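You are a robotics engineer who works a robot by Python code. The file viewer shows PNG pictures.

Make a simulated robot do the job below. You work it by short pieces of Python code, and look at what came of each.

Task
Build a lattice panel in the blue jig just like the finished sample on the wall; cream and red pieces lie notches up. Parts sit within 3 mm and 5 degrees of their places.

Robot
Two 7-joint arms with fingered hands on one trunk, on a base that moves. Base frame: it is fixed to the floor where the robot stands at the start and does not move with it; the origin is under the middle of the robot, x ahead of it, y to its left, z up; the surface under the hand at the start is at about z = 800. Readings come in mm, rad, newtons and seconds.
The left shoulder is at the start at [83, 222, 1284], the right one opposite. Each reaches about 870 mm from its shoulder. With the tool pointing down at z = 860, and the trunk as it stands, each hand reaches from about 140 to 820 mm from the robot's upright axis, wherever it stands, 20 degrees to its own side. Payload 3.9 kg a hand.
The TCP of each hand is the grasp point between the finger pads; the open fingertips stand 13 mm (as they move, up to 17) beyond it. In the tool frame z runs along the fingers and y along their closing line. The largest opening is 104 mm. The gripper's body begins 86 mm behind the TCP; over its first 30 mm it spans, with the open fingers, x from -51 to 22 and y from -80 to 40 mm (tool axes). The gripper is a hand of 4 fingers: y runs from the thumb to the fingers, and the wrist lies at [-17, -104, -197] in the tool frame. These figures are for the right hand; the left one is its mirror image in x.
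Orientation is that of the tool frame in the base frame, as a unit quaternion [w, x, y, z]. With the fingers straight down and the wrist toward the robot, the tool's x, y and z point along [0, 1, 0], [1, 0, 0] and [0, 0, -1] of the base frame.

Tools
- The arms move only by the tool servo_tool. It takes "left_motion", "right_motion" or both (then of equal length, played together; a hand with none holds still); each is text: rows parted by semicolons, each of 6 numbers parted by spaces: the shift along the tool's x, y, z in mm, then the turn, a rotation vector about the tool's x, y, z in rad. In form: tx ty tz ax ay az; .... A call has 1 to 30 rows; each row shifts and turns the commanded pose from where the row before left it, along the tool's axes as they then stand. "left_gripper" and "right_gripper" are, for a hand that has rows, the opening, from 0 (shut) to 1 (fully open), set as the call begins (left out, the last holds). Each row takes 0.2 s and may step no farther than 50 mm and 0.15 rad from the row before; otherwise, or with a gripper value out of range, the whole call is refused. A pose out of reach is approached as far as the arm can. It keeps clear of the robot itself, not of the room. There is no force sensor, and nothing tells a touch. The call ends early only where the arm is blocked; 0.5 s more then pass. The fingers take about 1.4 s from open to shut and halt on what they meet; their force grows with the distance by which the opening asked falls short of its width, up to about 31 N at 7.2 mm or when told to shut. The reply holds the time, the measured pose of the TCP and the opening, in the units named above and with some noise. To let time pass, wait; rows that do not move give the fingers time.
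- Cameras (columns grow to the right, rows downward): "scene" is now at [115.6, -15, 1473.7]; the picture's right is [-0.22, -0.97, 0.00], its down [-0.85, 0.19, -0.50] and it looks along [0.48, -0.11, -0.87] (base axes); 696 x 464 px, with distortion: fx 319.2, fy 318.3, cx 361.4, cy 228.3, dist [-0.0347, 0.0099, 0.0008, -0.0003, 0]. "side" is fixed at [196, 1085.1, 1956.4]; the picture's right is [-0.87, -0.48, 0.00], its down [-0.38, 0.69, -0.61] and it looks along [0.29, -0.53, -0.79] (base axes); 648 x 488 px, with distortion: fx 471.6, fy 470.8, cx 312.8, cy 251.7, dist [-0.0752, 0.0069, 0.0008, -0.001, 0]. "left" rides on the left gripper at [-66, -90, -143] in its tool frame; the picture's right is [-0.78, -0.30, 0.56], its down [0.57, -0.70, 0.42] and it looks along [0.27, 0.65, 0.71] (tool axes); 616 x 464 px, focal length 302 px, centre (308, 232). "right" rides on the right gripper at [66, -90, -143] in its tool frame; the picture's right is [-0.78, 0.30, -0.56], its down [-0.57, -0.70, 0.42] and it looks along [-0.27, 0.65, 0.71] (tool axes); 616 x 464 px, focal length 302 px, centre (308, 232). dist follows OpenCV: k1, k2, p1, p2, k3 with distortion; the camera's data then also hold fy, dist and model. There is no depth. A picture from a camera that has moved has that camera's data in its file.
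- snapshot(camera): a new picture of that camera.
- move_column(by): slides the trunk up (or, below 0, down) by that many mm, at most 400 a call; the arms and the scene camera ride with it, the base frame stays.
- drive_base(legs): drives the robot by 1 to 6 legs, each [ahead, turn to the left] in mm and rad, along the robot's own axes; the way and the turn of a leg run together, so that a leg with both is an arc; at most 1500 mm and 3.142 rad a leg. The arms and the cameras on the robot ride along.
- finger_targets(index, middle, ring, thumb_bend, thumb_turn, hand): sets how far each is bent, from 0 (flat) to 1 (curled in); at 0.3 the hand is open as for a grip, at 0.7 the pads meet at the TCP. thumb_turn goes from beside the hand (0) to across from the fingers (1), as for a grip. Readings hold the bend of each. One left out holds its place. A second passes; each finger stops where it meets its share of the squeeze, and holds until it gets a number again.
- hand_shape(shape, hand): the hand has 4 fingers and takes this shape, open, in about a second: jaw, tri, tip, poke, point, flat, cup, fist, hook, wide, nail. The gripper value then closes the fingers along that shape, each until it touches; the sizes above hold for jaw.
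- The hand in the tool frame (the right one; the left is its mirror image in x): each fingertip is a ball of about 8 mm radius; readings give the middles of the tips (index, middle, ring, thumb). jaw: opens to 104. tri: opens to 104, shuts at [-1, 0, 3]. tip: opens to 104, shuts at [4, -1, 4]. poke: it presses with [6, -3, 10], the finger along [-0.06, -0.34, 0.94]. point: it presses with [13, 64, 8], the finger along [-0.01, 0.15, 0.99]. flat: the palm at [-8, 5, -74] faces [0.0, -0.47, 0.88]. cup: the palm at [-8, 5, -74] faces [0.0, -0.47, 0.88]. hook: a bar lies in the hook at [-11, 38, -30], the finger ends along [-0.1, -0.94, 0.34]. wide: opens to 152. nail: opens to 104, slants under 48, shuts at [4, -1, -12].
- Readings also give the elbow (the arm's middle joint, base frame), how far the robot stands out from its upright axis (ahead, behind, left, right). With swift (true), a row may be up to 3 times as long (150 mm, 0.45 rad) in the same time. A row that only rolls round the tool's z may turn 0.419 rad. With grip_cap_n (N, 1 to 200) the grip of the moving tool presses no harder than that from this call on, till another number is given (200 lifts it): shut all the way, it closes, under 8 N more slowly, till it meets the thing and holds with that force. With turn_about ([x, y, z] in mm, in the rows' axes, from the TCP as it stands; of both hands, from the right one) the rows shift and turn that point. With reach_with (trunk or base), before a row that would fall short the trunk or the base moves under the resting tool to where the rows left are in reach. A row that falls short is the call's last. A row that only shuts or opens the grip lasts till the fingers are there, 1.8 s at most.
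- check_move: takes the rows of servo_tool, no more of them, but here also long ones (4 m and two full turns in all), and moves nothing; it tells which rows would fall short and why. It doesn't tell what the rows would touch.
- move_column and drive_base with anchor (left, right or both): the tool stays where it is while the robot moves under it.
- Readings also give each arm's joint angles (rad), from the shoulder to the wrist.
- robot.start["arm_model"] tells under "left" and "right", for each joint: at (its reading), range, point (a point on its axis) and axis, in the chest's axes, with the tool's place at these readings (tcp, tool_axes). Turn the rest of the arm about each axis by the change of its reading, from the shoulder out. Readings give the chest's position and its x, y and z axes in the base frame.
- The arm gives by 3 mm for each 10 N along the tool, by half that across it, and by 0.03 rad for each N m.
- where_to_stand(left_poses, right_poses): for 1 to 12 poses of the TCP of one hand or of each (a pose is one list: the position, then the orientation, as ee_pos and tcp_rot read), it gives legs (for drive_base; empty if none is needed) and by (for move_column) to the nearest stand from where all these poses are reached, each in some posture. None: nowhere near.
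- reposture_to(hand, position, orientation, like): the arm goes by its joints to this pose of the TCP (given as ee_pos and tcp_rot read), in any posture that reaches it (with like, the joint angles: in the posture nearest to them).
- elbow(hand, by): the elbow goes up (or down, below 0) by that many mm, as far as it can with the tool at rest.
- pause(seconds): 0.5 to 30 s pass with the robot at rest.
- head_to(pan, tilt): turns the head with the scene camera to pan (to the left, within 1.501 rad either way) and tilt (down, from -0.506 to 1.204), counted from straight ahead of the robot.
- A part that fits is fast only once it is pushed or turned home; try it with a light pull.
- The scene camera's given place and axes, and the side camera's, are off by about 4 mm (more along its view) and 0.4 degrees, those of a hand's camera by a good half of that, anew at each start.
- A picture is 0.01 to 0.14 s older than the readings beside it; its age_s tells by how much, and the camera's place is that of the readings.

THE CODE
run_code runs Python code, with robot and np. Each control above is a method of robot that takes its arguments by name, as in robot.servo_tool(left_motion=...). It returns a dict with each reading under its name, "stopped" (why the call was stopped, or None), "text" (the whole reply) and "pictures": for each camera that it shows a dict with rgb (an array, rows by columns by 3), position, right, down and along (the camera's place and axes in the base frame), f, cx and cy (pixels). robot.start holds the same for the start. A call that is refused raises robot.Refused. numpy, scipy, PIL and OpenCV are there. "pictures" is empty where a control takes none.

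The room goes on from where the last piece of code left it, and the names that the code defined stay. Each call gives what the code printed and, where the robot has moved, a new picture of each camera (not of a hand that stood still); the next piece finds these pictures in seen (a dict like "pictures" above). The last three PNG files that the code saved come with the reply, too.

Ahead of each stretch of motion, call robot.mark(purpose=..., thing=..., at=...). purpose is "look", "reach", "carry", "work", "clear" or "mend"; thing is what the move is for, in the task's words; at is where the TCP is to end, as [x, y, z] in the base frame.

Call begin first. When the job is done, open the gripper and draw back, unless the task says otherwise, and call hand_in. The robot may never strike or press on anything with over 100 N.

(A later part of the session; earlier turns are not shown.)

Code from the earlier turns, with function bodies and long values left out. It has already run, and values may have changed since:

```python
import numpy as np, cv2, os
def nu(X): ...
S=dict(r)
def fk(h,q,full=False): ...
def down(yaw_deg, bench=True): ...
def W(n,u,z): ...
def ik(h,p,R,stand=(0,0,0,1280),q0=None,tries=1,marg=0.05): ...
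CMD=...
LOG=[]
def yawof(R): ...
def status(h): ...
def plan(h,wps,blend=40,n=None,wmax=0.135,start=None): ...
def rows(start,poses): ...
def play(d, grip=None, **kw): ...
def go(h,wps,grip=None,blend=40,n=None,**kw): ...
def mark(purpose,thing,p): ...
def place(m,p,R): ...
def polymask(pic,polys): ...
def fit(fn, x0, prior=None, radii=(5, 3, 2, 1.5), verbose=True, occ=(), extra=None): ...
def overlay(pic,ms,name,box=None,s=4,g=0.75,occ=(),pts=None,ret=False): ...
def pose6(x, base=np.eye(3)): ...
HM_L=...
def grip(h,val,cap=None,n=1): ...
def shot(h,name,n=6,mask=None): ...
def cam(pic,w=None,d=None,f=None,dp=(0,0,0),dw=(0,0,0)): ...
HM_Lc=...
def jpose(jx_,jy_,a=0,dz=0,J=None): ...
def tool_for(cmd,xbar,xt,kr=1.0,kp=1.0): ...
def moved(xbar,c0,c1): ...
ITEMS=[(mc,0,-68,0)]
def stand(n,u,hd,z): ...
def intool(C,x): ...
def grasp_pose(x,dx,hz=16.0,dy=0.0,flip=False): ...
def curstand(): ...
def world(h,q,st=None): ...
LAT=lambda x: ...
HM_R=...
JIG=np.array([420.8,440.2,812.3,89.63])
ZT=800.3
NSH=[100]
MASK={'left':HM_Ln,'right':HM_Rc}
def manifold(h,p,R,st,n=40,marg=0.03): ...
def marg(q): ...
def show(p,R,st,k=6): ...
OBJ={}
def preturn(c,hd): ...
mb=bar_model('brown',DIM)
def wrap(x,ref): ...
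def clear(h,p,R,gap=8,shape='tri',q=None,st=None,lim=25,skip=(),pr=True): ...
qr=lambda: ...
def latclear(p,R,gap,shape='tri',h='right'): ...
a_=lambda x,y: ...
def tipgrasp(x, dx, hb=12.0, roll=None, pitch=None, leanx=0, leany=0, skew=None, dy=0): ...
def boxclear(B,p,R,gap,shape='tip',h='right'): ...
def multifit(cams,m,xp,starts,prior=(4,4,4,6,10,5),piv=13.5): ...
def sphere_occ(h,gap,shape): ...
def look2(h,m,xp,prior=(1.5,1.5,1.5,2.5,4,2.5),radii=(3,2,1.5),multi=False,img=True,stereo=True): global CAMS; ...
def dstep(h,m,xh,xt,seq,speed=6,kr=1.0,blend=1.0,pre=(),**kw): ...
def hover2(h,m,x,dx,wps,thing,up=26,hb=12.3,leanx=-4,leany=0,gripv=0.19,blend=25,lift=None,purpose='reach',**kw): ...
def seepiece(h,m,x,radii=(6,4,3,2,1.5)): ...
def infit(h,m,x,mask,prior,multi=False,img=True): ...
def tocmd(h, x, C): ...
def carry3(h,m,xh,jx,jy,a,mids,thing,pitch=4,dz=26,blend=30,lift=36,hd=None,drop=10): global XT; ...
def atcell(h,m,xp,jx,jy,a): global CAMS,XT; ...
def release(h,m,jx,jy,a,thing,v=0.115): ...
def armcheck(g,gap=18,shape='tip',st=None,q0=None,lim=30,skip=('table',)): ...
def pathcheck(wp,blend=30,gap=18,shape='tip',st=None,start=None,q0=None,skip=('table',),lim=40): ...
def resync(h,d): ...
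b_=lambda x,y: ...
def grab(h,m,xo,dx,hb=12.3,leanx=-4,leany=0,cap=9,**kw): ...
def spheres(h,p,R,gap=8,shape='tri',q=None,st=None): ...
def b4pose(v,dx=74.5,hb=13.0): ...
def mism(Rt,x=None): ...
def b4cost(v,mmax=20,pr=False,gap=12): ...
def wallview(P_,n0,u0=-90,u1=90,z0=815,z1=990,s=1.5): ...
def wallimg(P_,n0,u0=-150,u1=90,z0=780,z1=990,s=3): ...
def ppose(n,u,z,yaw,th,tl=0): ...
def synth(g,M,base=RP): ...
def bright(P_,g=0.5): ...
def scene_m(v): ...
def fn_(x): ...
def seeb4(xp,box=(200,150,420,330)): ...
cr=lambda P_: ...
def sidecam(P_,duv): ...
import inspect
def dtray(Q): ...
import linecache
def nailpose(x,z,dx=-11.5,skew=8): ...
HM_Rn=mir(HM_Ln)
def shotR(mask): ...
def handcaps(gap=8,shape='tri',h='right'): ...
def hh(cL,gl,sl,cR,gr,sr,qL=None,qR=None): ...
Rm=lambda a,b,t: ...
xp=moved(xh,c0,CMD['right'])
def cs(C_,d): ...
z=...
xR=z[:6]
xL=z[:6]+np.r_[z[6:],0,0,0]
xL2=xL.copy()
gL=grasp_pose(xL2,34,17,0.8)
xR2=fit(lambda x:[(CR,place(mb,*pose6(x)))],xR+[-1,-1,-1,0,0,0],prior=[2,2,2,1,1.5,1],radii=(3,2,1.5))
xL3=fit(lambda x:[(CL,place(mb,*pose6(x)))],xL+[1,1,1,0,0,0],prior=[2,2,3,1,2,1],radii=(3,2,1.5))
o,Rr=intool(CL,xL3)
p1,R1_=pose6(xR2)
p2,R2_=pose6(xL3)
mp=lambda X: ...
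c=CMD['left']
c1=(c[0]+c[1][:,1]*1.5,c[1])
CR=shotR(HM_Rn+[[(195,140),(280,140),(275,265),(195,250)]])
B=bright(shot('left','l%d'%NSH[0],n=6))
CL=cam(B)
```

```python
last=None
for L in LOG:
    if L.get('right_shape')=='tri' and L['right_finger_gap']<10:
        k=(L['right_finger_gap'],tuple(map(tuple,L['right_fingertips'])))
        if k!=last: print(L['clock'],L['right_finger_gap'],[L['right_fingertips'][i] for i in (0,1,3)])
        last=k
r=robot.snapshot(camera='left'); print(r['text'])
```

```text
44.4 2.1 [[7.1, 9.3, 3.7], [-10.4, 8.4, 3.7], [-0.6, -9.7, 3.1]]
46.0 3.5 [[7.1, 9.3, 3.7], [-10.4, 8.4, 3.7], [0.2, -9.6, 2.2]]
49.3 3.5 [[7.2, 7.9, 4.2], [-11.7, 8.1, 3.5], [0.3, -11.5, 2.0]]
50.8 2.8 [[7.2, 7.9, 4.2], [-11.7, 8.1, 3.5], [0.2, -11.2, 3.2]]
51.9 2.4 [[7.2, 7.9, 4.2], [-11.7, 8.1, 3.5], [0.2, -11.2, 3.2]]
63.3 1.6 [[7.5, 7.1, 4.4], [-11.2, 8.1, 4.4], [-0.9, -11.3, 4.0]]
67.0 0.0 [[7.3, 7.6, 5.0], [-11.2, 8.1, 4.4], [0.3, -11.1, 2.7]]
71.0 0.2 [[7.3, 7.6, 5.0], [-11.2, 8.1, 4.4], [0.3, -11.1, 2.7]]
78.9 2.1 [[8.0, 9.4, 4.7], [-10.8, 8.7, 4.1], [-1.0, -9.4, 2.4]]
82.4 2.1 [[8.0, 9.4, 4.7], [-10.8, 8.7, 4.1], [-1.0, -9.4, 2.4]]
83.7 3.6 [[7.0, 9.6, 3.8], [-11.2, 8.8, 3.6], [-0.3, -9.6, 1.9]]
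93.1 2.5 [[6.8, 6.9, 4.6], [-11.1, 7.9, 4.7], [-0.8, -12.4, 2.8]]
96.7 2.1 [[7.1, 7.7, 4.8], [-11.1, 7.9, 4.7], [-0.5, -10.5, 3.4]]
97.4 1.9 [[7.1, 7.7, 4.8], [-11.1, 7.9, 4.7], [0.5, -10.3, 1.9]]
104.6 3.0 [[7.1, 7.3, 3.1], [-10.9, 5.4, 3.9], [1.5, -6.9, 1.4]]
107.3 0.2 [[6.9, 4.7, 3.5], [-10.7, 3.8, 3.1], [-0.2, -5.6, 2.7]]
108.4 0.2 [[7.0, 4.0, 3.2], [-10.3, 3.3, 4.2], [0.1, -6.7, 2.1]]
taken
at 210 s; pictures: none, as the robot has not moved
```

```python
xL4=xL3.copy(); xL4[:3]+=[0.5,0,2.0]; xL4[5]=0.5
XT=jpose(-102,0,90,0); print(XT)
cl=CMD['left']; cr=CMD['right']
xa_=XT.copy(); xa_[2]+=30; hovL=tool_for(cl,xL4,xa_,0,0); print(nu(hovL[0]),yawof(hovL[1]),hovL[1][:,2])
k4=OBJ['k4'].copy(); k4a=k4.copy(); k4a[3]+=180; k4a[2]=ZT
gk=tipgrasp(k4a,-15.5,12.3,leanx=-4); print('k4 grasp',nu(gk[0]),yawof(gk[1]))
wait=preturn((gk[0]+[0,0,62],gk[1]),-3); print('wait',nu(wait[0]),yawof(wait[1]))
b1=cr[0]-cr[1][:,2]*45
wr=[(b1,cr[1],22),(W(405,215,940),Rm(cr[1],wait[1],0.45),35),(wait[0],wait[1],35)]
wl=[(hovL[0]+[0,0,25],hovL[1],30),(hovL[0],hovL[1],15)]
pr=plan('right',wr,30); pl=[cl]*5+plan('left',wl,20); n=max(len(pl),len(pr)); print(len(pl),len(pr)); pl+=[pl[-1]]*(n-len(pl)); pr+=[pr[-1]]*(n-len(pr))
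qL=np.array(S['left_joint angles']); qR=qr(); st=curstand()
for a,b in zip(pl,pr):
    e1,qL=ik('left',*a,st,q0=qL); e2,qR=ik('right',*b,st,q0=qR); print(nu(a[0]).round(),nu(b[0]).round(),round(e1,1),round(e2,1),hh(a,8,'tri',b,42,'nail',qL,qR))
print(np.round(qL,2),np.round(qR,2))
print(robot.check_move(left_motion=rows(cl,pl),right_motion=rows(cr,pr))['text'])
print(robot.check_move(left_motion=rows(cl,plan('left',wl+[(hovL[0]-[0,0,31],hovL[1])],20)))['text'])
```

```text
[420.14131732 338.2021268  812.3        179.63         0.
   0.        ]
[385.5 348.4 858.7] 90.78663296817902 [-0.09634779 -0.47519186 -0.87459122]
k4 grasp [ 404.6 -256.1  815.9] 48.77846118312845
wait [460.6 131.  877.9] 96.94740255942381
14 14
[405. 353. 925.] [431. 311. 923.] 0.0 0.2 (23.6, 'thumb', 'index')
[405. 353. 925.] [418. 298. 934.] 0.0 0.0 (27.6, 'thumb', 'index')
[405. 353. 925.] [409. 278. 940.] 0.0 0.0 (40.4, 'thumb', 'index')
[405. 353. 925.] [408. 263. 940.] 0.0 0.0 (51.2, 'thumb', 'index')
[405. 353. 925.] [407. 248. 940.] 0.0 0.0 (61.8, 'thumb', 'index')
[403. 352. 922.] [407. 233. 940.] 0.2 0.0 (71.5, 'thumb', 'index')
[400. 352. 916.] [409. 219. 937.] 0.0 0.0 (80.2, 'thumb', 'index')
[398. 351. 910.] [413. 205. 931.] 0.0 0.1 (88.4, 'thumb', 'index')
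[395. 350. 904.] [421. 191. 922.] 0.0 0.1 (96.9, 'thumb', 'index')
[392. 350. 897.] [430. 178. 912.] 0.0 0.2 (106.4, 'thumb', 'index')
[389. 349. 891.] [438. 164. 903.] 0.0 0.3 (117.1, 'thumb', 'index')
[386. 349. 881.] [447. 151. 893.] 0.0 0.2 (128.8, 'thumb', 'index')
[386. 348. 866.] [456. 138. 883.] 0.0 0.0 (140.9, 'thumb', 'index')
[386. 348. 859.] [461. 131. 878.] 0.1 0.0 (147.1, 'thumb', 'index')
[ 0.88  0.38 -1.17  1.51  0.84 -1.59  1.99] [ 0.38  1.55 -1.12  1.92 -1.    0.29  2.05]
every row is in reach
left fingertips at the last pose, as now bent (base frame): [[437.0, 299.0, 850.0], [418.0, 302.0, 850.0], [403.0, 318.0, 911.0], [427.0, 282.0, 861.0]]
right fingertips at the last pose, as now bent (base frame): [[467.0, 80.0, 890.0], [488.0, 63.0, 932.0], [507.0, 59.0, 938.0], [474.0, 50.0, 889.0]]
every row is in reach
left fingertips at the last pose, as now bent (base frame): [[437.0, 299.0, 819.0], [418.0, 302.0, 820.0], [403.0, 318.0, 880.0], [427.0, 282.0, 831.0]]
at 210 s; pictures: scene, side
```

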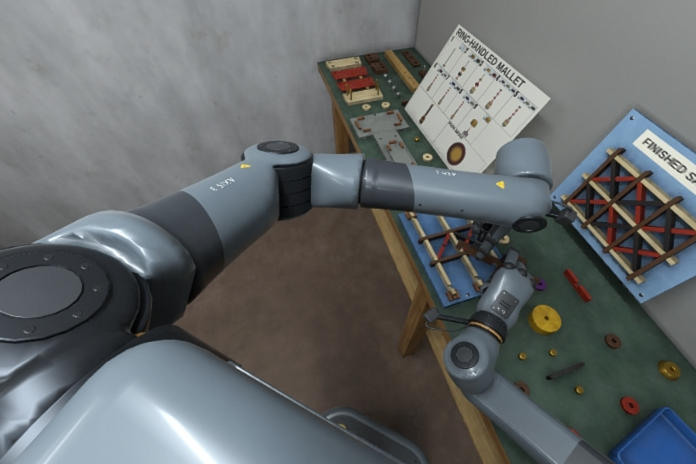

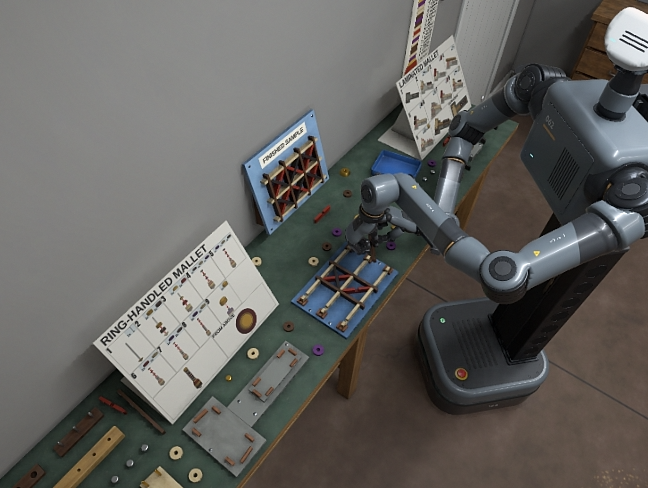

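```python
P_,RR,pts,axs=fk('right',qr(),True); print('q7 axis in tool',np.round(RR.T@axs[6],3),'forearm',np.round(RR.T@axs[4],2))
print('wait'); show(*wait,curstand())
def manif(p,R,st):
    Q=manifold('right',p,R,st); Q=Q[Q[:,5]<0] if len(Q) else Q
    if len(Q)==0: print('  none'); return
    ez=np.array([world('right',q,st)[2][3][2] for q in Q]); o=np.argsort(ez)
    for i in o[np.linspace(0,len(o)-1,5).astype(int)]: print('  ',np.round(Q[i],2),'m %.2f'%marg(Q[i]).min(),'elbow',nu(world('right',Q[i],st)[2][3]).round(),{k:v for k,v in clear('right',p,R,22,'tip',Q[i],st,skip=('table',),pr=False).items() if v[0]<30})
for hd in (-3,15,30):
    print('k4 heading',hd); manif(*gk,stand(0,0,hd,1278))
# earlier postures with pieces along n
for L in LOG:
    if L.get('right_shape')=='tip' and L['right_ee_pos'][2]<822 and nu(L['right_ee_pos'])[1]<300: print(L['clock'],nu(L['right_ee_pos']),L['right_joint angles'])
```

```text
q7 axis in tool [-0.     0.602  0.799] forearm [ 0.76 -0.35  0.54]
wait
   [-0.24  0.82 -0.06  1.86 -1.81  1.02  2.25] m 0.65 elbow [ 330.2 -280.9 1079. ] rod 104
   [ 0.5   1.57 -1.29  1.94 -0.87  0.24  1.94] m 0.57 elbow [ 458.  -256.9 1269.3] rod 249
   [-0.21  0.17  0.32  1.9  -2.24  1.5   1.99] m 0.50 elbow [ 221.9 -174.7  994.8] rod 238
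   [ 0.89  1.61 -1.79  2.05 -0.26  0.08  1.37] m 0.46 elbow [ 469.1 -238.2 1298.1] rod 277
   [ 0.96  1.62 -1.85  2.18  0.41 -0.03  0.72] m 0.34 elbow [ 469.6 -236.5 1305. ] rod 281
   [-0.23  1.07 -0.29  2.22  1.14 -0.82 -0.38] m 0.29 elbow [ 365.1 -302.5 1130.6] rod 111
k4 heading -3
   [-0.05 -0.37  0.41  1.99  0.39 -1.66 -1.32] m 0.04 elbow [  76. -135. 1003.] {'rod': (-3.3, 'palm'), 'rodplate': (4.0, 'thumb')}
   [ 0.22  1.39 -1.02  2.09  1.05 -0.3  -0.1 ] m 0.42 elbow [  97. -506. 1207.] {'rod': (-3.3, 'palm'), 'rodplate': (4.0, 'thumb')}
   [ 0.62  1.46 -1.59  1.99  0.28 -0.02  0.74] m 0.52 elbow [ 139. -506. 1245.] {'rod': (-3.3, 'palm'), 'rodplate': (4.0, 'thumb')}
   [ 1.49  1.21 -2.42  1.75 -2.12 -0.28 -2.69] m 0.15 elbow [ 258. -449. 1324.] {'rod': (-3.3, 'palm'), 'rodplate': (4.0, 'thumb')}
   [ 1.55  1.14 -2.54  1.73 -1.96 -0.35 -2.78] m 0.03 elbow [ 273. -436. 1331.] {'rod': (-3.3, 'palm'), 'rodplate': (4.0, 'thumb')}
k4 heading 15
   [-0.18 -0.34  0.72  2.14  0.58 -1.68 -1.32] m 0.06 elbow [  81. -128.  999.] {'rod': (-3.3, 'palm'), 'rodplate': (4.0, 'thumb')}
   [-0.71  1.43 -0.28  2.16  0.99 -0.15 -0.09] m 0.35 elbow [ 124. -488. 1247.] {'rod': (-3.3, 'palm'), 'rodplate': (4.0, 'thumb')}
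   [ 0.29  1.77 -1.22  1.99 -2.82 -0.12 -2.21] m 0.04 elbow [ 231. -466. 1313.] {'rod': (-12.9, 'fore'), 'rodplate': (4.0, 'thumb')}
   [ 0.98  1.73 -2.03  1.9  -2.33 -0.25 -2.68] m 0.33 elbow [ 261. -452. 1325.] {'rod': (-3.3, 'palm'), 'rodplate': (4.0, 'thumb')}
   [ 1.36  1.63 -2.52  1.85 -2.03 -0.39 -2.9 ] m 0.05 elbow [ 292. -434. 1335.] {'rod': (-3.3, 'palm'), 'rodplate': (4.0, 'thumb')}
k4 heading 30
   [-0.22 -0.36  1.07  2.19  0.74 -1.71 -1.35] m 0.04 elbow [  94. -113. 1002.] {'rod': (-3.3, 'palm'), 'rodplate': (4.0, 'thumb')}
   [ 1.18  0.34  2.53  1.91 -0.67 -1.81 -2.66] m 0.04 elbow [ 442.  -74. 1172.] {'rod': (-24.4, 'fore'), 'rodplate': (4.0, 'thumb')}
   [-1.11  1.8  -0.14  1.85 -2.14 -0.42 -2.83] m 0.04 elbow [ 290. -417. 1339.] {'rod': (-3.3, 'palm'), 'rodplate': (4.0, 'thumb')}
   [ 0.68  1.89 -2.06  1.88 -2.   -0.55 -2.96] m 0.04 elbow [ 326. -396. 1345.] {'rod': (-3.3, 'palm'), 'rodplate': (4.0, 'thumb')}
   [ 1.12  1.87 -2.54  1.85 -1.99 -0.58 -2.97] m 0.03 elbow [ 334. -390. 1346.] {'rod': (-3.3, 'palm'), 'rodplate': (4.0, 'thumb')}
130.4 [370.5 270.3 815.2] [0.293, 0.85, -1.162, 1.99, -0.042, -0.86, 1.129]
132.1 [370.3 270.2 815.3] [0.291, 0.85, -1.162, 1.991, -0.042, -0.86, 1.129]
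144.6 [ 704.7 -109.3  814.5] [-0.01, 1.531, -0.93, 1.747, 0.183, -0.829, 2.253]
146.3 [ 704.9 -109.4  814.6] [-0.012, 1.531, -0.93, 1.747, 0.183, -0.829, 2.253]
at 210 s; pictures: none, as the robot has not moved
```

```python
for L in LOG:
    if L.get('right_shape')=='tip' and 824<L['right_ee_pos'][2]<836 and nu(L['right_ee_pos'])[1]>380: print(L['clock'],nu(L['right_ee_pos']),L['right_joint angles'],L['right_finger_gap'])
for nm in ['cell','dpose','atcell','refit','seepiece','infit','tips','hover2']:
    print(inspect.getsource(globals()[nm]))
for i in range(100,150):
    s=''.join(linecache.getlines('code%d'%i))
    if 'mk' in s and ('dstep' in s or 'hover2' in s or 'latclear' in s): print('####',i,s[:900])
```

```text
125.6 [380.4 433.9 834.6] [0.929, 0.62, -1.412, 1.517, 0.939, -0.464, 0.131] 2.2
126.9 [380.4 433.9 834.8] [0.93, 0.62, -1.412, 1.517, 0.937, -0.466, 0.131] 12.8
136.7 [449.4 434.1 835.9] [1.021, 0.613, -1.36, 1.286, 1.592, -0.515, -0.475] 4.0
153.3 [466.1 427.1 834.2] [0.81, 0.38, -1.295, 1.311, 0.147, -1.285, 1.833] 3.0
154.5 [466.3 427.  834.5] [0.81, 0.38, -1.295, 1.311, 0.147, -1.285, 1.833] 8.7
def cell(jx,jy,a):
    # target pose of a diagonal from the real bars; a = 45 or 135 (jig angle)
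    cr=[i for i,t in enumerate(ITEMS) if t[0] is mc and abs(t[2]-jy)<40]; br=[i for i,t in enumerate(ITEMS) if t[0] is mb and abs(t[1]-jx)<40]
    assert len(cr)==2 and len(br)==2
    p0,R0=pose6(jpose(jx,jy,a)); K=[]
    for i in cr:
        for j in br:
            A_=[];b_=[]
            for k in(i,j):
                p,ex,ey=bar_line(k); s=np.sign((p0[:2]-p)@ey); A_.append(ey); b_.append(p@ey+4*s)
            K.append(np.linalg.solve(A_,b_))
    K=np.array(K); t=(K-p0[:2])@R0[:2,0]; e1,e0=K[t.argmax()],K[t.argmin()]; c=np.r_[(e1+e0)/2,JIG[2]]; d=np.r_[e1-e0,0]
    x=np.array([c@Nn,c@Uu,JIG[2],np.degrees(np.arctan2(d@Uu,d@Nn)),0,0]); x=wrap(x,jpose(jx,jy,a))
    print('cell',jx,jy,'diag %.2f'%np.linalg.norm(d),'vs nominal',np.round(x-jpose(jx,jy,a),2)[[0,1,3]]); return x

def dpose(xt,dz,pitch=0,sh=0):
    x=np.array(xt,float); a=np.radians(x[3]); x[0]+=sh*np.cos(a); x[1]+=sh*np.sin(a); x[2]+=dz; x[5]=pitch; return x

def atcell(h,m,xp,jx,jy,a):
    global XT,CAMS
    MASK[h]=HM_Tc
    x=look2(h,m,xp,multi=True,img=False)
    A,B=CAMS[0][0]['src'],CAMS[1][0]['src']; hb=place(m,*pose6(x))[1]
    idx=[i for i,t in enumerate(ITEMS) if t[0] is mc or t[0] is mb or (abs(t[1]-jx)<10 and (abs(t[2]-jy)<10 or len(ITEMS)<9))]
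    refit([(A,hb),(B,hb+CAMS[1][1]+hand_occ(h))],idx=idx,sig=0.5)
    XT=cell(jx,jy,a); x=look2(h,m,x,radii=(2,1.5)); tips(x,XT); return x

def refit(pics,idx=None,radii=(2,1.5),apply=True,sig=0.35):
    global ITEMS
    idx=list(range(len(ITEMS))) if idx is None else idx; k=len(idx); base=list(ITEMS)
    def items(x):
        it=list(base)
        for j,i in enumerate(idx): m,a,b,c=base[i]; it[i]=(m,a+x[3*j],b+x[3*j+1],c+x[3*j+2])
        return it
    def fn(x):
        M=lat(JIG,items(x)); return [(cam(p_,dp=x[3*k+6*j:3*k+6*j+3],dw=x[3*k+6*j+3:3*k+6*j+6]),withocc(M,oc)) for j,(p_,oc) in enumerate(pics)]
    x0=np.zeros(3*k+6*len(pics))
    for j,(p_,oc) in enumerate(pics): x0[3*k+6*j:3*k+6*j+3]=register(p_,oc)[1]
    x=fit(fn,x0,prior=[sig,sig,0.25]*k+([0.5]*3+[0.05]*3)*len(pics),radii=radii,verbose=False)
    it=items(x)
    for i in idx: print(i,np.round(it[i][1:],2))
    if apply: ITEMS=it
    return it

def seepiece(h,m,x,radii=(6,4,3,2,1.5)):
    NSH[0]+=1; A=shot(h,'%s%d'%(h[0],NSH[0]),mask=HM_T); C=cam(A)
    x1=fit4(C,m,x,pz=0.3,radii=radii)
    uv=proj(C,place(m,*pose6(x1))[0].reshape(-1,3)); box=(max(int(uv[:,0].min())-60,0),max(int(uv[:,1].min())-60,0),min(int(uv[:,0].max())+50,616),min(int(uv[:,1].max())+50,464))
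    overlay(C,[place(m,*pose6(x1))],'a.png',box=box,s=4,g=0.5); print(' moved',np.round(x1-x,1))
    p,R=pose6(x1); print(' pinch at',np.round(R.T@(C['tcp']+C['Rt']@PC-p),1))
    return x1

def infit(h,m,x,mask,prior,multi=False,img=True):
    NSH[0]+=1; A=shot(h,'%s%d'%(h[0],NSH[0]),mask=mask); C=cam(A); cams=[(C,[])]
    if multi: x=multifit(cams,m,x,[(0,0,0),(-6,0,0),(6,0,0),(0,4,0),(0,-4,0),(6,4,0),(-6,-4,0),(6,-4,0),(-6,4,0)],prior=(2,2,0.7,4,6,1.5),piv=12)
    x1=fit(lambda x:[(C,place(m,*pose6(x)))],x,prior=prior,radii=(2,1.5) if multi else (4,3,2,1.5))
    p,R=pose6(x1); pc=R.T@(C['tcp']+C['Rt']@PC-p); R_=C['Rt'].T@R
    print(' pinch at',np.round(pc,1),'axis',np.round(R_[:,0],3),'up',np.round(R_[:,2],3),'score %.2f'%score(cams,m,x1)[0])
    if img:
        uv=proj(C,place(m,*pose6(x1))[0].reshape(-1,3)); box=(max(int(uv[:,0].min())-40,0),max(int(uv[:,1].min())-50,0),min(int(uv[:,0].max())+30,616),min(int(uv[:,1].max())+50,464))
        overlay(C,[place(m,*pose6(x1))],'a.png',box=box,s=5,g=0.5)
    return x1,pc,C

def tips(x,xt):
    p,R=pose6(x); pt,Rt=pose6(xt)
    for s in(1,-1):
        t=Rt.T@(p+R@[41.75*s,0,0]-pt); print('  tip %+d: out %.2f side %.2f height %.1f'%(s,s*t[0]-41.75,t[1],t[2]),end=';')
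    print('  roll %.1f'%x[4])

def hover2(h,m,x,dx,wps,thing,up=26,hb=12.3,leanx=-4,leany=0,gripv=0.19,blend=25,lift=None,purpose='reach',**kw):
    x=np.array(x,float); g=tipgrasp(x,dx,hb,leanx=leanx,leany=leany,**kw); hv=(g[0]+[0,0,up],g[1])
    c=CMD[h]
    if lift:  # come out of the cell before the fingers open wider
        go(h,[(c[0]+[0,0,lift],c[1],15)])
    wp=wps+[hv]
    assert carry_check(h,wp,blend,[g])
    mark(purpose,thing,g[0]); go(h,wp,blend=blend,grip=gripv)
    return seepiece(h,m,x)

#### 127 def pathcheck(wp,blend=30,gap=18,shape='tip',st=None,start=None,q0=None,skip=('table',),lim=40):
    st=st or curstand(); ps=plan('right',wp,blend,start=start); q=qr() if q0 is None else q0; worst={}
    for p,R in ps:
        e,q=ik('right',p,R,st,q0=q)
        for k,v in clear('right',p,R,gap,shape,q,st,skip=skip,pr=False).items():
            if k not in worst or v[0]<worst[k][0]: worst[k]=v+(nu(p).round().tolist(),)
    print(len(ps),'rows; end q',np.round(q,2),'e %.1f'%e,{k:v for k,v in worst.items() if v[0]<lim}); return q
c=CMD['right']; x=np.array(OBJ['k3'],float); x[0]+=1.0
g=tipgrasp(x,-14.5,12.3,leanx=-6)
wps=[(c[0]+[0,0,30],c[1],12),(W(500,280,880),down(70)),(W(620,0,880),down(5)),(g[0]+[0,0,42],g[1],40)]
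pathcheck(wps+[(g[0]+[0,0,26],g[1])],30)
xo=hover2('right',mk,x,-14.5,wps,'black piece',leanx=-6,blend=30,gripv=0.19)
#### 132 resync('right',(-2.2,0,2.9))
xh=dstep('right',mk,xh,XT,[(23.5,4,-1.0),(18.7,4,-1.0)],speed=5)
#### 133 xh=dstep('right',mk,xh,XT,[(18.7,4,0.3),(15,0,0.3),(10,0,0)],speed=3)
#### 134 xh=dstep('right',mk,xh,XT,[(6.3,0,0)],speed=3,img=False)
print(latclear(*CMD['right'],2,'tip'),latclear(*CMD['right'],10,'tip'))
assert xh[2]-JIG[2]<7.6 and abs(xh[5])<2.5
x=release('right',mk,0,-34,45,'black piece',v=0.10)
at 210 s; pictures: none, as the robot has not moved
```

```python
def variants(x,cellspec,opts,extra=(),gap=20):
    global ITEMS
    jx,jy,a=cellspec; keep=list(ITEMS); ITEMS=keep+list(extra)
    try:
        for dx,lx,ly,sk in opts:
            g=tipgrasp(x,dx,12.3,leanx=lx,leany=ly,skew=sk); o=clear('right',*g,gap,'tip',skip=('table',),pr=False); ot=clear('right',*g,gap,'tip',pr=False)['table']
            xt=jpose(jx,jy,a,6.3); t=tipgrasp(xt,dx,12.3,leanx=lx,leany=ly,skew=sk)
            print((dx,lx,ly,sk),'yaw %.0f'%yawof(g[1]),{k:v for k,v in o.items() if v[0]<22},'tab',ot[0],'| yaw %.0f'%yawof(t[1]),latclear(*t,2,'tip'),latclear(*t,10,'tip'))
    finally: ITEMS=keep
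variants(k4a,(0,34,45),[(dx,lx,ly,25) for dx in(-15.5,15.5) for lx in(-4,) for ly in (0,-6,-12,-18)]+[(-15.5,-10,-8,25),(-15.5,4,-8,25),(-15.5,-4,0,32),(-15.5,-4,-8,32)])
```

```text
(-15.5, -4, 0, 25) yaw 49 {'rod': (-3.3, 'palm'), 'rodplate': (4.5, 'thumb')} tab 3.0 | yaw 20 {'index': 3.4, 'middle': 25.4, 'thumb': 2.4} {'index': -0.1, 'middle': 25.4, 'thumb': 0.8}
(-15.5, -4, -6, 25) yaw 49 {'rod': (8.6, 'palm'), 'rodplate': (4.5, 'thumb')} tab 2.6 | yaw 20 {'index': 3.6, 'middle': 27.6, 'thumb': 2.2} {'index': -0.1, 'middle': 27.6, 'thumb': 0.7}
(-15.5, -4, -12, 25) yaw 49 {'rod': (20.1, 'palm'), 'rodplate': (4.4, 'thumb')} tab 2.1 | yaw 20 {'index': 3.5, 'middle': 29.5, 'thumb': 1.4} {'index': -0.1, 'middle': 29.5, 'thumb': -0.0}
(-15.5, -4, -18, 25) yaw 50 {'rodplate': (4.3, 'thumb')} tab 1.7 | yaw 20 {'index': 3.5, 'middle': 31.0, 'thumb': 0.7} {'index': -0.1, 'middle': 31.0, 'thumb': -0.9}
(15.5, -4, 0, 25) yaw 49 {'rodplate': (12.4, 'thumb'), 'browndisk': (12.4, 'index')} tab 3.0 | yaw 20 {'index': 2.9, 'middle': 25.8, 'thumb': 1.9} {'index': 1.3, 'middle': 25.8, 'thumb': -0.7}
(15.5, -4, -6, 25) yaw 49 {'rodplate': (13.1, 'thumb'), 'browndisk': (11.7, 'index')} tab 2.6 | yaw 20 {'index': 2.8, 'middle': 27.9, 'thumb': 1.4} {'index': 1.2, 'middle': 27.9, 'thumb': -1.3}
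(15.5, -4, -12, 25) yaw 49 {'rodplate': (14.0, 'thumb'), 'browndisk': (11.0, 'index')} tab 2.1 | yaw 20 {'index': 2.7, 'middle': 29.8, 'thumb': 0.8} {'index': 1.2, 'middle': 29.8, 'thumb': -2.0}
(15.5, -4, -18, 25) yaw 50 {'rodplate': (14.8, 'thumb'), 'browndisk': (10.4, 'index')} tab 1.7 | yaw 20 {'index': 2.6, 'middle': 31.2, 'thumb': 0.2} {'index': 1.2, 'middle': 31.2, 'thumb': -2.7}
(-15.5, -10, -8, 25) yaw 48 {'rod': (6.8, 'palm'), 'rodplate': (1.5, 'thumb')} tab 0.6 | yaw 19 {'index': 3.7, 'middle': 29.4, 'thumb': 1.1} {'index': 0.3, 'middle': 29.4, 'thumb': -0.5}
(-15.5, 4, -8, 25) yaw 49 {'rod': (21.2, 'palm'), 'rodplate': (7.5, 'thumb')} tab 2.7 | yaw 20 {'index': 2.5, 'middle': 26.2, 'thumb': 2.5} {'index': -0.3, 'middle': 26.2, 'thumb': 1.0}
(-15.5, -4, 0, 32) yaw 42 {'rod': (2.3, 'palm'), 'rodplate': (6.1, 'thumb')} tab 3.0 | yaw 13 {'index': 2.7, 'middle': 25.2, 'thumb': 1.3} {'index': -1.0, 'middle': 25.2, 'thumb': -0.7}
(-15.5, -4, -8, 32) yaw 42 {'rod': (16.7, 'palm'), 'rodplate': (6.0, 'thumb')} tab 2.2 | yaw 13 {'index': 2.8, 'middle': 28.3, 'thumb': 0.7} {'index': -0.9, 'middle': 28.3, 'thumb': -1.0}
at 210 s; pictures: none, as the robot has not moved
```

```python
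variants(k4a,(0,34,45),[(dx,lx,0,25) for dx in(13.5,14.5,15.5) for lx in(-6,-3,0,3)])
gk=tipgrasp(k4a,14.5,12.3,leanx=-3); print(nu(gk[0]))
for hd in (5,-3,-15,-25):
    wait=preturn((gk[0]+[0,0,55],gk[1]),hd); print('hd',hd,'wait',nu(wait[0]),round(yawof(wait[1])))
    for nm,mids in (('direct',[(W(405,215,940),Rm(cr[1],wait[1],0.45),35)]),('down first',[(W(425,215,915),down(20),35)])):
        q=qr(); qs=[]
        for p,R in plan('right',[(b1,cr[1],22)]+mids+[wait],30):
            e,q=ik('right',p,R,st,q0=q); qs.append(q)
        print('  ',nm,len(qs),np.round(q,2),'max q6 %.2f'%np.max(np.array(qs)[:,5]))
    e,q=ik('right',*wait,st,q0=[0.293,0.85,-1.162,1.99,-0.042,-0.86,1.129]); print('   from usual',np.round(q,2),nu(world('right',q)[2][3]))
```

```text
(13.5, -6, 0, 25) yaw 49 {'rod': (21.2, 'palm'), 'rodplate': (10.6, 'thumb'), 'browndisk': (14.0, 'index')} tab 2.4 | yaw 20 {'index': 0.9, 'middle': 26.5, 'thumb': 0.6} {'index': -0.6, 'middle': 26.5, 'thumb': -0.3}
(13.5, -3, 0, 25) yaw 49 {'rodplate': (12.0, 'thumb'), 'browndisk': (12.9, 'index')} tab 3.3 | yaw 20 {'index': 0.9, 'middle': 25.8, 'thumb': 0.7} {'index': -0.7, 'middle': 25.8, 'thumb': 0.5}
(13.5, 0, 0, 25) yaw 49 {'rodplate': (13.5, 'thumb'), 'browndisk': (11.7, 'index')} tab 3.3 | yaw 20 {'index': 0.8, 'middle': 25.1, 'thumb': 0.8} {'index': -0.8, 'middle': 25.1, 'thumb': 1.3}
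(13.5, 3, 0, 25) yaw 49 {'rodplate': (14.7, 'thumb'), 'browndisk': (10.2, 'index')} tab 2.3 | yaw 20 {'index': 0.8, 'middle': 24.3, 'thumb': 0.9} {'index': -0.8, 'middle': 24.3, 'thumb': 1.6}
(14.5, -6, 0, 25) yaw 49 {'rodplate': (11.0, 'thumb'), 'browndisk': (13.6, 'index')} tab 2.4 | yaw 20 {'index': 1.9, 'middle': 26.4, 'thumb': 1.6} {'index': 0.4, 'middle': 26.4, 'thumb': -0.8}
(14.5, -3, 0, 25) yaw 49 {'rodplate': (12.4, 'thumb'), 'browndisk': (12.5, 'index')} tab 3.3 | yaw 20 {'index': 1.9, 'middle': 25.7, 'thumb': 1.7} {'index': 0.3, 'middle': 25.7, 'thumb': 0.0}
(14.5, 0, 0, 25) yaw 49 {'rodplate': (13.9, 'thumb'), 'browndisk': (11.2, 'index')} tab 3.3 | yaw 20 {'index': 1.8, 'middle': 25.0, 'thumb': 1.8} {'index': 0.2, 'middle': 25.0, 'thumb': 0.7}
(14.5, 3, 0, 25) yaw 49 {'rodplate': (15.0, 'thumb'), 'browndisk': (9.8, 'index')} tab 2.3 | yaw 20 {'index': 1.8, 'middle': 24.1, 'thumb': 1.9} {'index': 0.2, 'middle': 24.1, 'thumb': 0.9}
(15.5, -6, 0, 25) yaw 49 {'rodplate': (11.5, 'thumb'), 'browndisk': (13.1, 'index')} tab 2.4 | yaw 20 {'index': 2.9, 'middle': 26.2, 'thumb': 1.5} {'index': 1.3, 'middle': 26.2, 'thumb': -1.2}
(15.5, -3, 0, 25) yaw 49 {'rodplate': (12.9, 'thumb'), 'browndisk': (12.0, 'index')} tab 3.3 | yaw 20 {'index': 2.9, 'middle': 25.6, 'thumb': 2.1} {'index': 1.3, 'middle': 25.6, 'thumb': -0.4}
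(15.5, 0, 0, 25) yaw 49 {'rodplate': (14.3, 'thumb'), 'browndisk': (10.8, 'index')} tab 3.3 | yaw 20 {'index': 2.8, 'middle': 24.9, 'thumb': 2.7} {'index': 1.2, 'middle': 24.9, 'thumb': -0.0}
(15.5, 3, 0, 25) yaw 49 {'rodplate': (15.4, 'thumb'), 'browndisk': (9.3, 'index')} tab 2.3 | yaw 20 {'index': 2.8, 'middle': 24.0, 'thumb': 2.8} {'index': 1.2, 'middle': 24.0, 'thumb': 0.2}
[ 375.8 -247.7  815.9]
hd 5 wait [446.9  53.4 870.9] 89
   direct 13 [-0.39  1.6  -0.47  2.03 -1.05  0.23  2.03] max q6 0.23
   down first 19 [-0.26  1.72 -0.74  2.26  0.26 -0.07  0.75] max q6 -0.07
   from usual [-0.18  1.73 -0.83  2.21 -0.01 -0.02  1.03] [ 415.9 -308.3 1300. ]
hd -3 wait [435.1 115.1 870.9] 97
   direct 14 [ 0.48  1.61 -1.31  2.01 -0.98  0.18  2.02] max q6 0.18
   down first 19 [ 0.28  1.61 -1.12  2.3   0.78 -0.25  0.24] max q6 -0.25
   from usual [ 0.55  1.64 -1.45  2.27  0.52 -0.15  0.52] [ 453.6 -263.7 1286. ]
hd -15 wait [401.7 203.2 870.9] 109
   direct 15 [ 1.2   1.33 -2.01  1.95 -0.57  0.09  1.73] max q6 0.09
   down first 21 [ 0.55  1.33 -1.21  2.21  1.05 -0.48 -0.04] max q6 -0.48
   from usual [ 0.93  1.38 -1.66  2.2   0.89 -0.28  0.21] [ 491.7 -185.7 1260.5]
hd -25 wait [360.3 269.9 870.9] 119
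   direct 16 [ 1.34  1.07 -2.07  1.83 -0.49  0.13  1.71] max q6 0.13
   down first 22 [ 0.7   1.09 -1.25  2.09  1.15 -0.61 -0.17] max q6 -0.61
   from usual [ 1.12  1.13 -1.75  2.09  1.08 -0.32  0.08] [ 505.7 -106.7 1252.4]
at 210 s; pictures: none, as the robot has not moved
```

```python
gk=tipgrasp(k4a,15.5,12.3,leanx=-1.5)
wait=preturn((gk[0]+[0,0,58],gk[1]),-6); print('wait',nu(wait[0]),yawof(wait[1]))
cl=CMD['left']; cr=CMD['right']; hovL=tool_for(cl,xL4,xa_); print(nu(hovL[0]),yawof(hovL[1]),hovL[1][:,2])
wr=[(b1,cr[1],22),(W(420,205,915),down(25),35),(wait[0],wait[1],35)]
wl=[(hovL[0]+[0,0,25],hovL[1],30),(hovL[0],hovL[1],15)]
pr=plan('right',wr,30); pl=[cl]*6+plan('left',wl,20); n=max(len(pl),len(pr)); print(len(pl),len(pr)); pl+=[pl[-1]]*(n-len(pl)); pr+=[pr[-1]]*(n-len(pr))
qL=np.array(S['left_joint angles']); qR=qr(); st=curstand(); ds=[]
for a,b in zip(pl,pr):
    e1,qL=ik('left',*a,st,q0=qL); e2,qR=ik('right',*b,st,q0=qR); ds.append(hh(a,8,'tri',b,42,'nail',qL,qR))
print(ds); print(np.round(qL,2),np.round(qR,2)); pathcheck(wr,30,42,'nail')
t=robot.check_move(left_motion=rows(cl,pl),right_motion=rows(cr,pr))['text']; print(t.split('\n')[0])
t2_=robot.check_move(left_motion=rows(cl,plan('left',wl+[(hovL[0]-[0,0,31],hovL[1])],20)))['text']; print(t2_.split('\n')[0])
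assert t.startswith('every row') and t2_.startswith('every row') and min(d_[0] for d_ in ds)>15
mark('carry','brown piece',hovL[0]-[0,0,30])
grip('right',0.36)
play({'left':pl,'right':pr}); status('left'); status('right')
xp=wrap(moved(xL4,cl,CMD['left']),XT)
NSH[0]+=1; B=bright(shot('left','l%d'%NSH[0],n=6)); polymask(B,HM_Lc); CL=cam(B); CR=shotR(HM_Rn)
overlay(CL,[LAT(JIG),place(mb,*pose6(xp))],'a.png',box=(150,0,616,464),s=2.5,g=0.6)
overlay(CR,[LAT(JIG),place(mb,*pose6(xp))],'b.png',box=(0,0,400,400),s=3,g=0.6)
```

```text
wait [427.6 137.3 873.9] 99.99344568334523
[385.6 339.  861.7] 90.88418180508435 [-0.03638071  0.00815941 -0.99930469]
16 19
[(23.6, 'thumb', 'index'), (27.8, 'thumb', 'index'), (39.6, 'thumb', 'index'), (48.9, 'thumb', 'index'), (57.4, 'thumb', 'index'), (65.9, 'thumb', 'index'), (66.7, 'cam', 'palm'), (58.1, 'cam', 'palm'), (53.7, 'cam', 'palm'), (51.3, 'cam', 'palm'), (49.0, 'cam', 'palm'), (46.8, 'cam', 'palm'), (45.2, 'cam', 'palm'), (42.9, 'cam', 'palm'), (40.3, 'cam', 'palm'), (43.0, 'cam', 'palm'), (47.9, 'cam', 'palm'), (52.3, 'cam', 'palm'), (54.7, 'cam', 'palm')]
[ 0.94  0.24 -1.43  1.49  0.48 -1.83  2.24] [ 0.39  1.55 -1.17  2.3   0.84 -0.34  0.18]
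19 rows; end q [ 0.39  1.55 -1.17  2.3   0.84 -0.34  0.18] e 0.1 {}
every row is in reach
left hand would fall short: row 10 (row 10: the arm would meet the other arm; short by 15.0 mm and 0.0 rad; the last pose is in reach with the trunk moved by -50.0 mm; with reach_with the robot looks for a place from which the rows are in reach)
Traceback (most recent call last):
  File "code196", line 13, in <module>
    assert t.startswith('every row') and t2_.startswith('every row') and min(d_[0] for d_ in ds)>15
           ^^^^^^^^^^^^^^^^^^^^^^^^^^^^^^^^^^^^^^^^^^^^^^^^^^^^^^^^^^^^^^^^^^^^^^^^^^^^^^^^^^^^^^^^
AssertionError
at 210 s; pictures: scene, side
```

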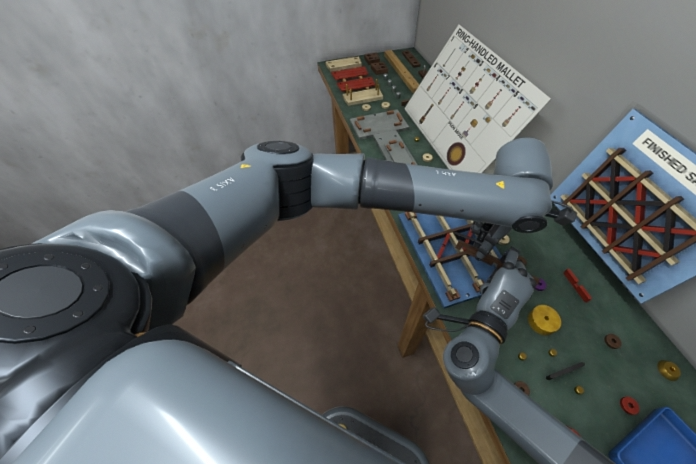

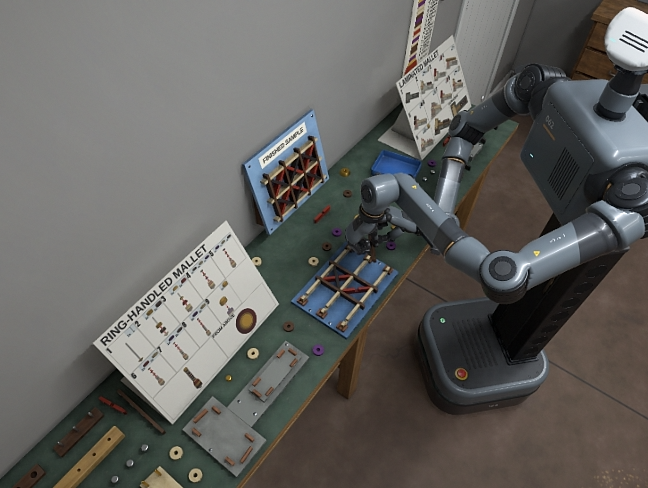

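```python
pr=plan('right',wr,30); pl=[cl]*8+plan('left',wl,20); n=max(len(pl),len(pr)); pl+=[pl[-1]]*(n-len(pl)); pr+=[pr[-1]]*(n-len(pr))
t=robot.check_move(left_motion=rows(cl,pl+[(hovL[0]-[0,0,16],hovL[1]),(hovL[0]-[0,0,32],hovL[1])]),right_motion=rows(cr,pr+[pr[-1]]*2))['text']; print(t.split('\n')[0])
assert t.startswith('every row')
mark('carry','brown piece',hovL[0]-[0,0,30])
grip('right',0.36)
play({'left':pl,'right':pr}); status('left'); status('right')
xp=wrap(moved(xL4,cl,CMD['left']),XT)
NSH[0]+=1; B=bright(shot('left','l%d'%NSH[0],n=6)); polymask(B,HM_Lc); CL=cam(B); CR=shotR(HM_Rn)
overlay(CL,[LAT(JIG),place(mb,*pose6(xp))],'a.png',box=(150,0,616,464),s=2.5,g=0.6)
overlay(CR,[LAT(JIG),place(mb,*pose6(xp))],'b.png',box=(0,0,400,400),s=3,g=0.6)
```

```text
every row is in reach
right t 211.1 nu [439.3 317.1 916.2] yaw 17.25 err [ 1.5 -0.1 -1.1] rot [0.26 0.2  0.34] gap 36.4 stopped None
   tips [[9.1, 25.3, -11.1], [-10.7, -3.1, -46.2], [-29.7, -6.9, -54.6], [0.6, -28.3, -13.0]] q [0.281, 0.614, -1.216, 1.604, -1.257, -1.347, 2.246] elbow [ 373.5 -139.2 1041.3] chest [-0.4, 0.1, 1277.3]
left t 215.3 nu [386.  338.9 861.1] yaw 91.17 err [ 0.4 -0.1 -0.6] rot [-0.1   0.19  0.29] gap 2.3 stopped None
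   tips [[-8.0, 8.3, 4.1], [10.3, 8.6, 3.9], [30.4, -4.9, -63.8], [-0.8, -9.9, 2.9]] q [0.929, 0.23, -1.414, 1.484, 0.466, -1.831, 2.231] elbow [  68.1  383.7 1110. ] chest [-0.1, 0.3, 1278.1]
right t 215.3 nu [428.5 136.3 873.1] yaw 100.22 err [ 0.9 -1.  -0.8] rot [0.37 0.26 0.23] gap 36.6 stopped None
   tips [[9.1, 25.3, -11.1], [-10.7, -3.1, -46.2], [-30.1, -6.6, -53.9], [0.6, -28.3, -13.0]] q [0.433, 1.557, -1.223, 2.299, 0.857, -0.316, 0.176] elbow [ 455.8 -259.9 1263.5] chest [-0.1, 0.3, 1278.1]
overlay box (150, 0, 616, 464) scale 2.5
overlay box (0, 0, 400, 400) scale 3.0
at 215 s; pictures: scene, right, left, side, a.png, b.png
```

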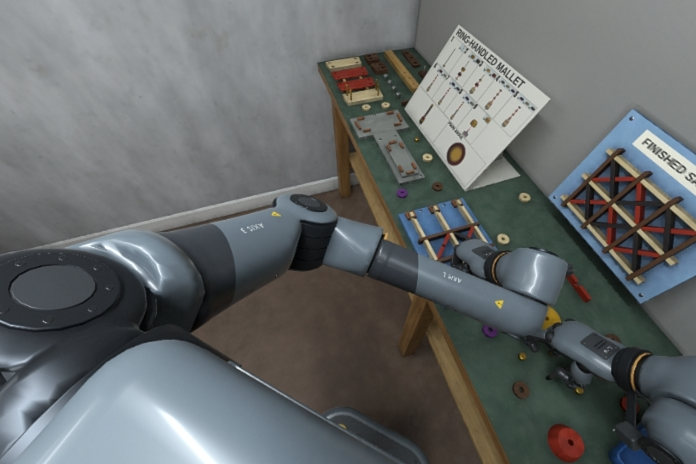

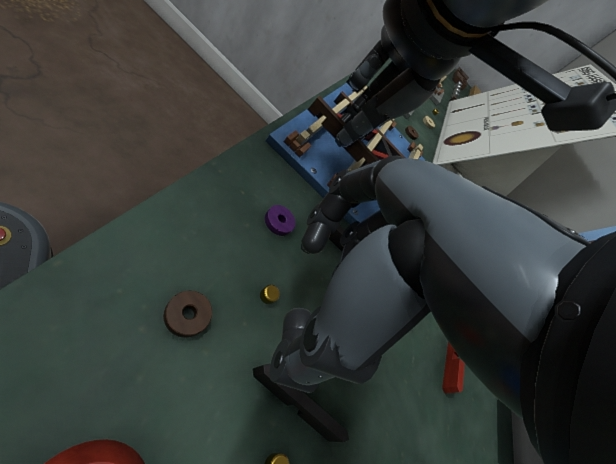

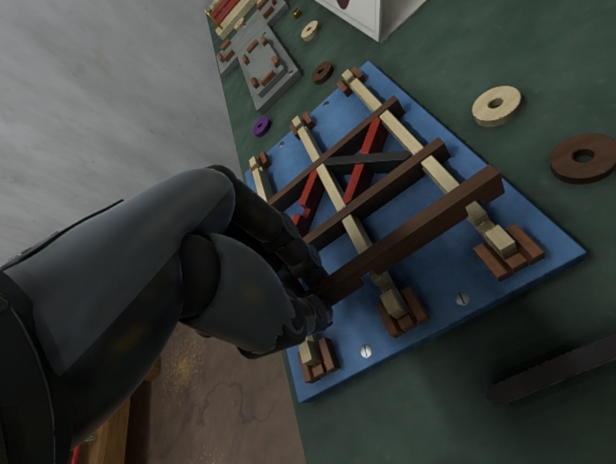

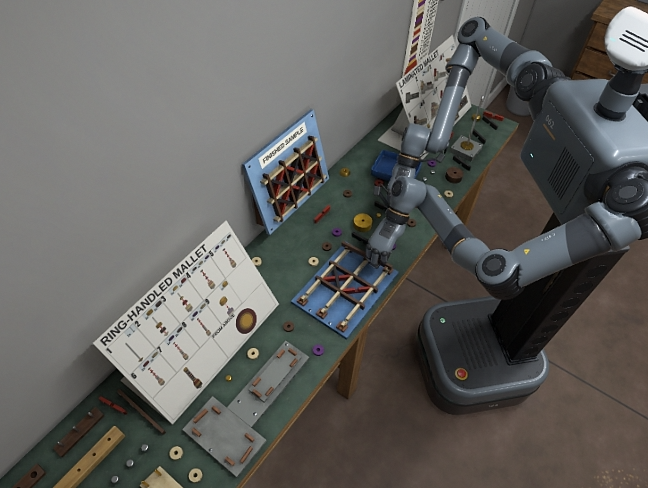

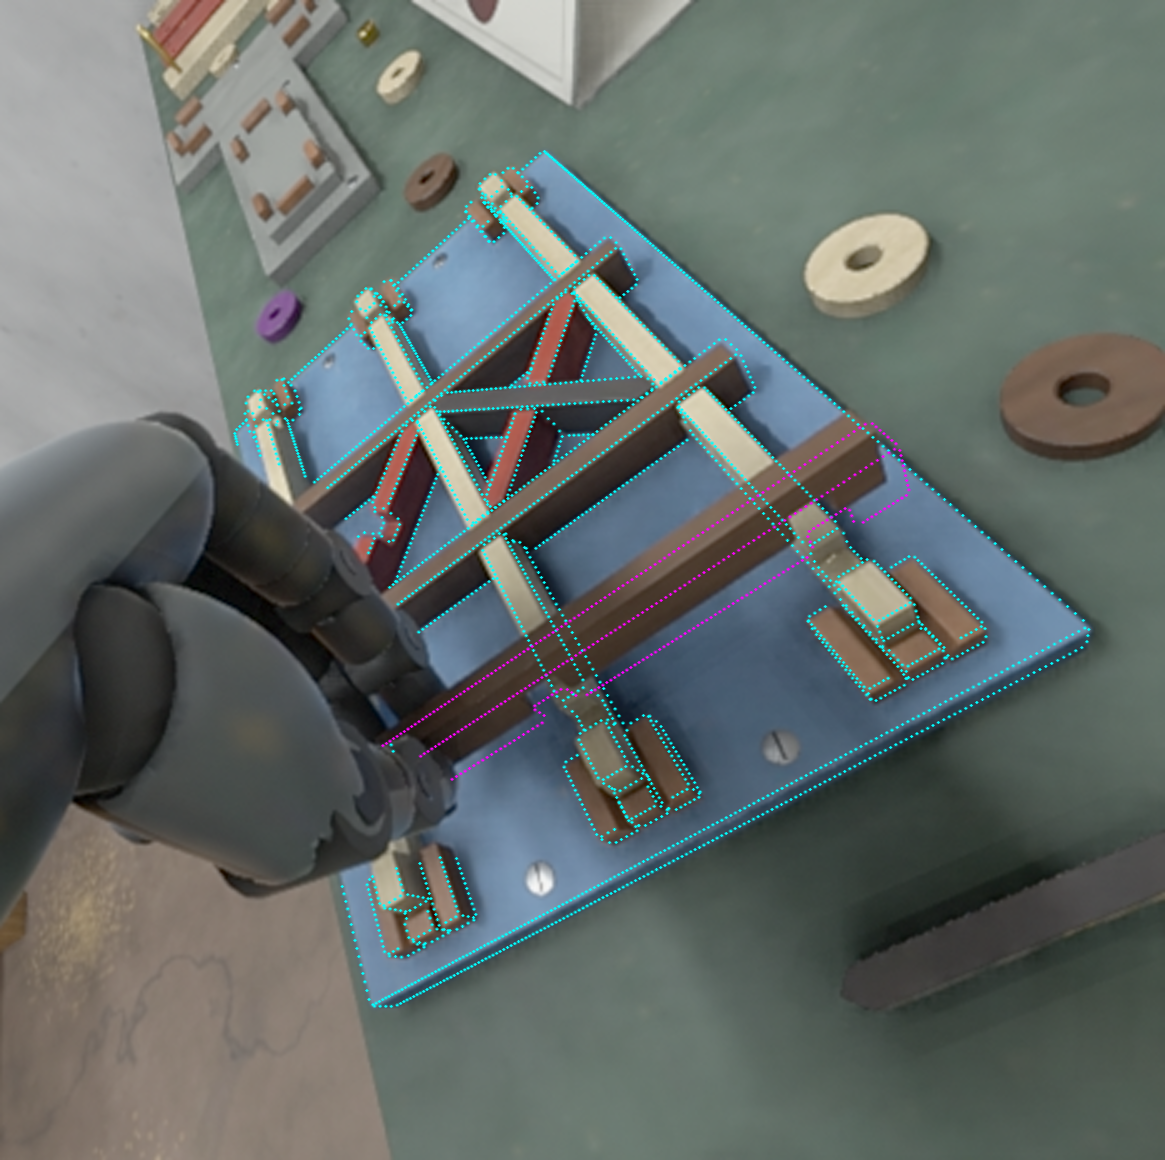

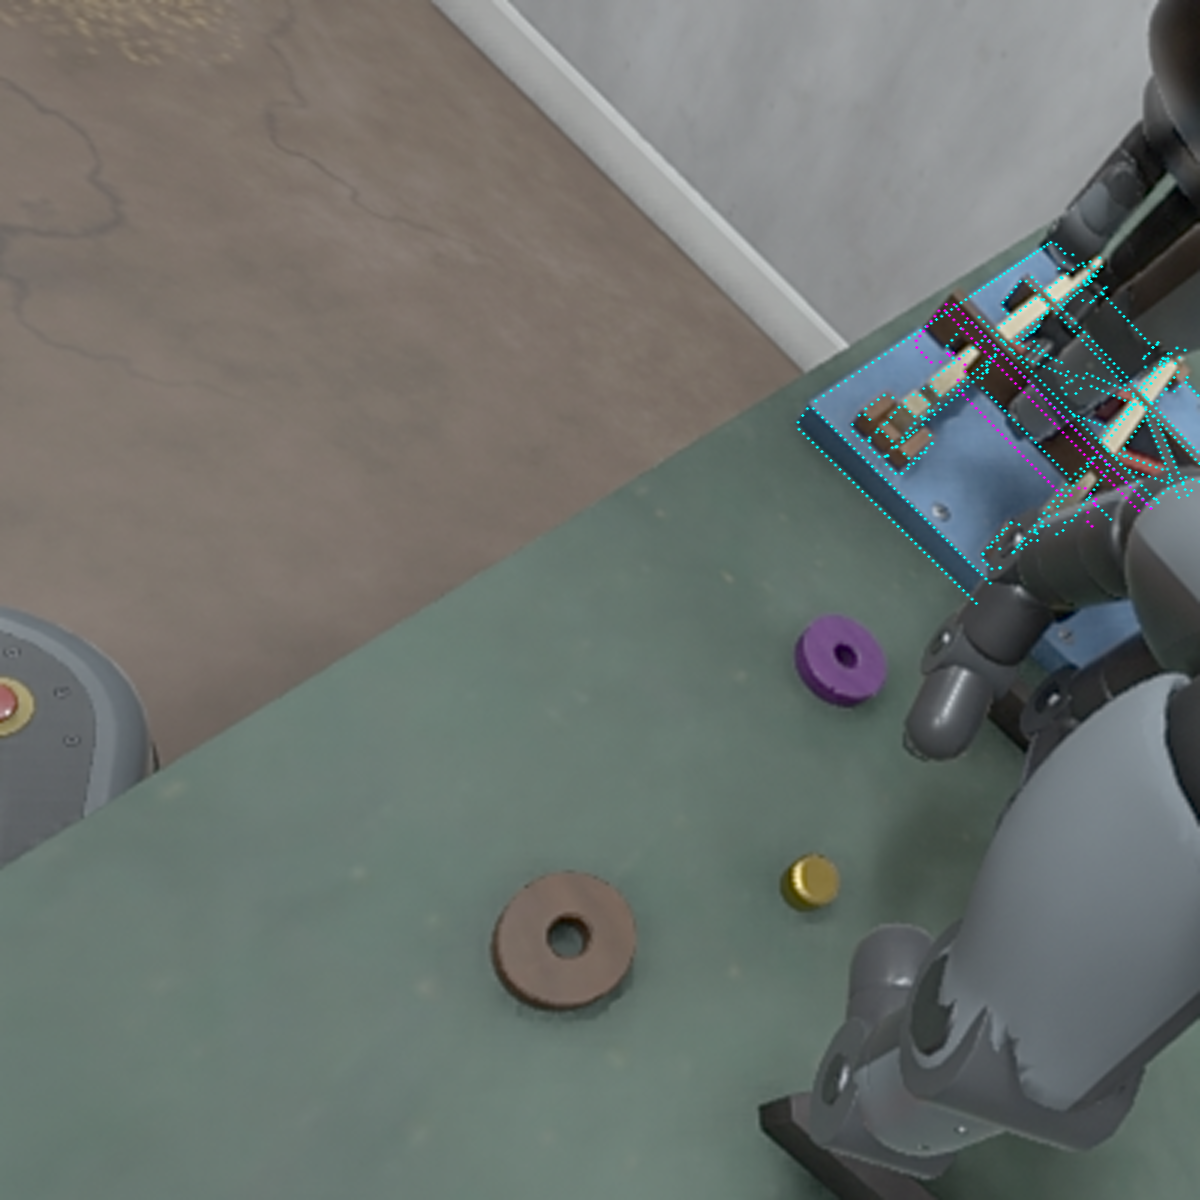

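```python
MASK['left']=HM_Lc; MASK['right']=HM_Rn+HM_R
xq=xp.copy(); xq[:3]+=[-3,3,2]
xh=look2('left',mb,xq,prior=(3,3,3,3,5,3),radii=(6,4,3,2,1.5),multi=False)
print(np.round(xh-XT,2))
xh=look2('left',mb,xh,prior=(2,2,2,3,5,3),multi=True); print(np.round(xh-XT,2))
```

```text
 reg left [0.6 0.8 0.2] [0.02 0.08 0.09]
 reg right [ 0.9 -0.9  0.2] [ 0.   -0.01 -0.01]
fit n [237, 73] rms 0.72 x [419.6, 341.11, 844.33, 182.51, 1.58, -3.11] sd [0.06, 0.08, 0.13, 0.09, 0.14, 0.12]
 in tool [-33.9   0.4  16. ] axis [ 1.    -0.025 -0.015] up [-0.014  0.03  -0.999] pinch at [37.9  1.2 12.2] score 0.72
overlay box (210, 129, 539, 384) scale 4.5
overlay box (271, 60, 455, 252) scale 6.0
[-0.54  2.91 32.03  2.88  1.58 -3.11]
 reg left [0.6 0.8 0.2] [0.02 0.09 0.09]
 reg right [ 0.9 -0.8  0.1] [ 0.   -0.01 -0.01]
   [  0.73 248.63] [419.6  341.11 844.34 182.5    1.57  -3.09]
   [  0.73 248.51] [419.6  341.1  844.34 182.5    1.57  -3.09]
   [  0.73 248.47] [419.59 341.11 844.34 182.49   1.57  -3.09]
fit n [240, 73] rms 0.72 x [419.59, 341.11, 844.34, 182.5, 1.58, -3.09] sd [0.06, 0.08, 0.13, 0.09, 0.14, 0.12]
 in tool [-33.9   0.4  16. ] axis [ 1.    -0.025 -0.014] up [-0.014  0.03  -0.999] pinch at [37.9  1.2 12.2] score 0.73
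overlay box (210, 129, 539, 384) scale 4.5
overlay box (271, 60, 455, 252) scale 6.0
[-0.55  2.9  32.04  2.87  1.58 -3.09]
at 215 s; pictures: a.png, b.png
```

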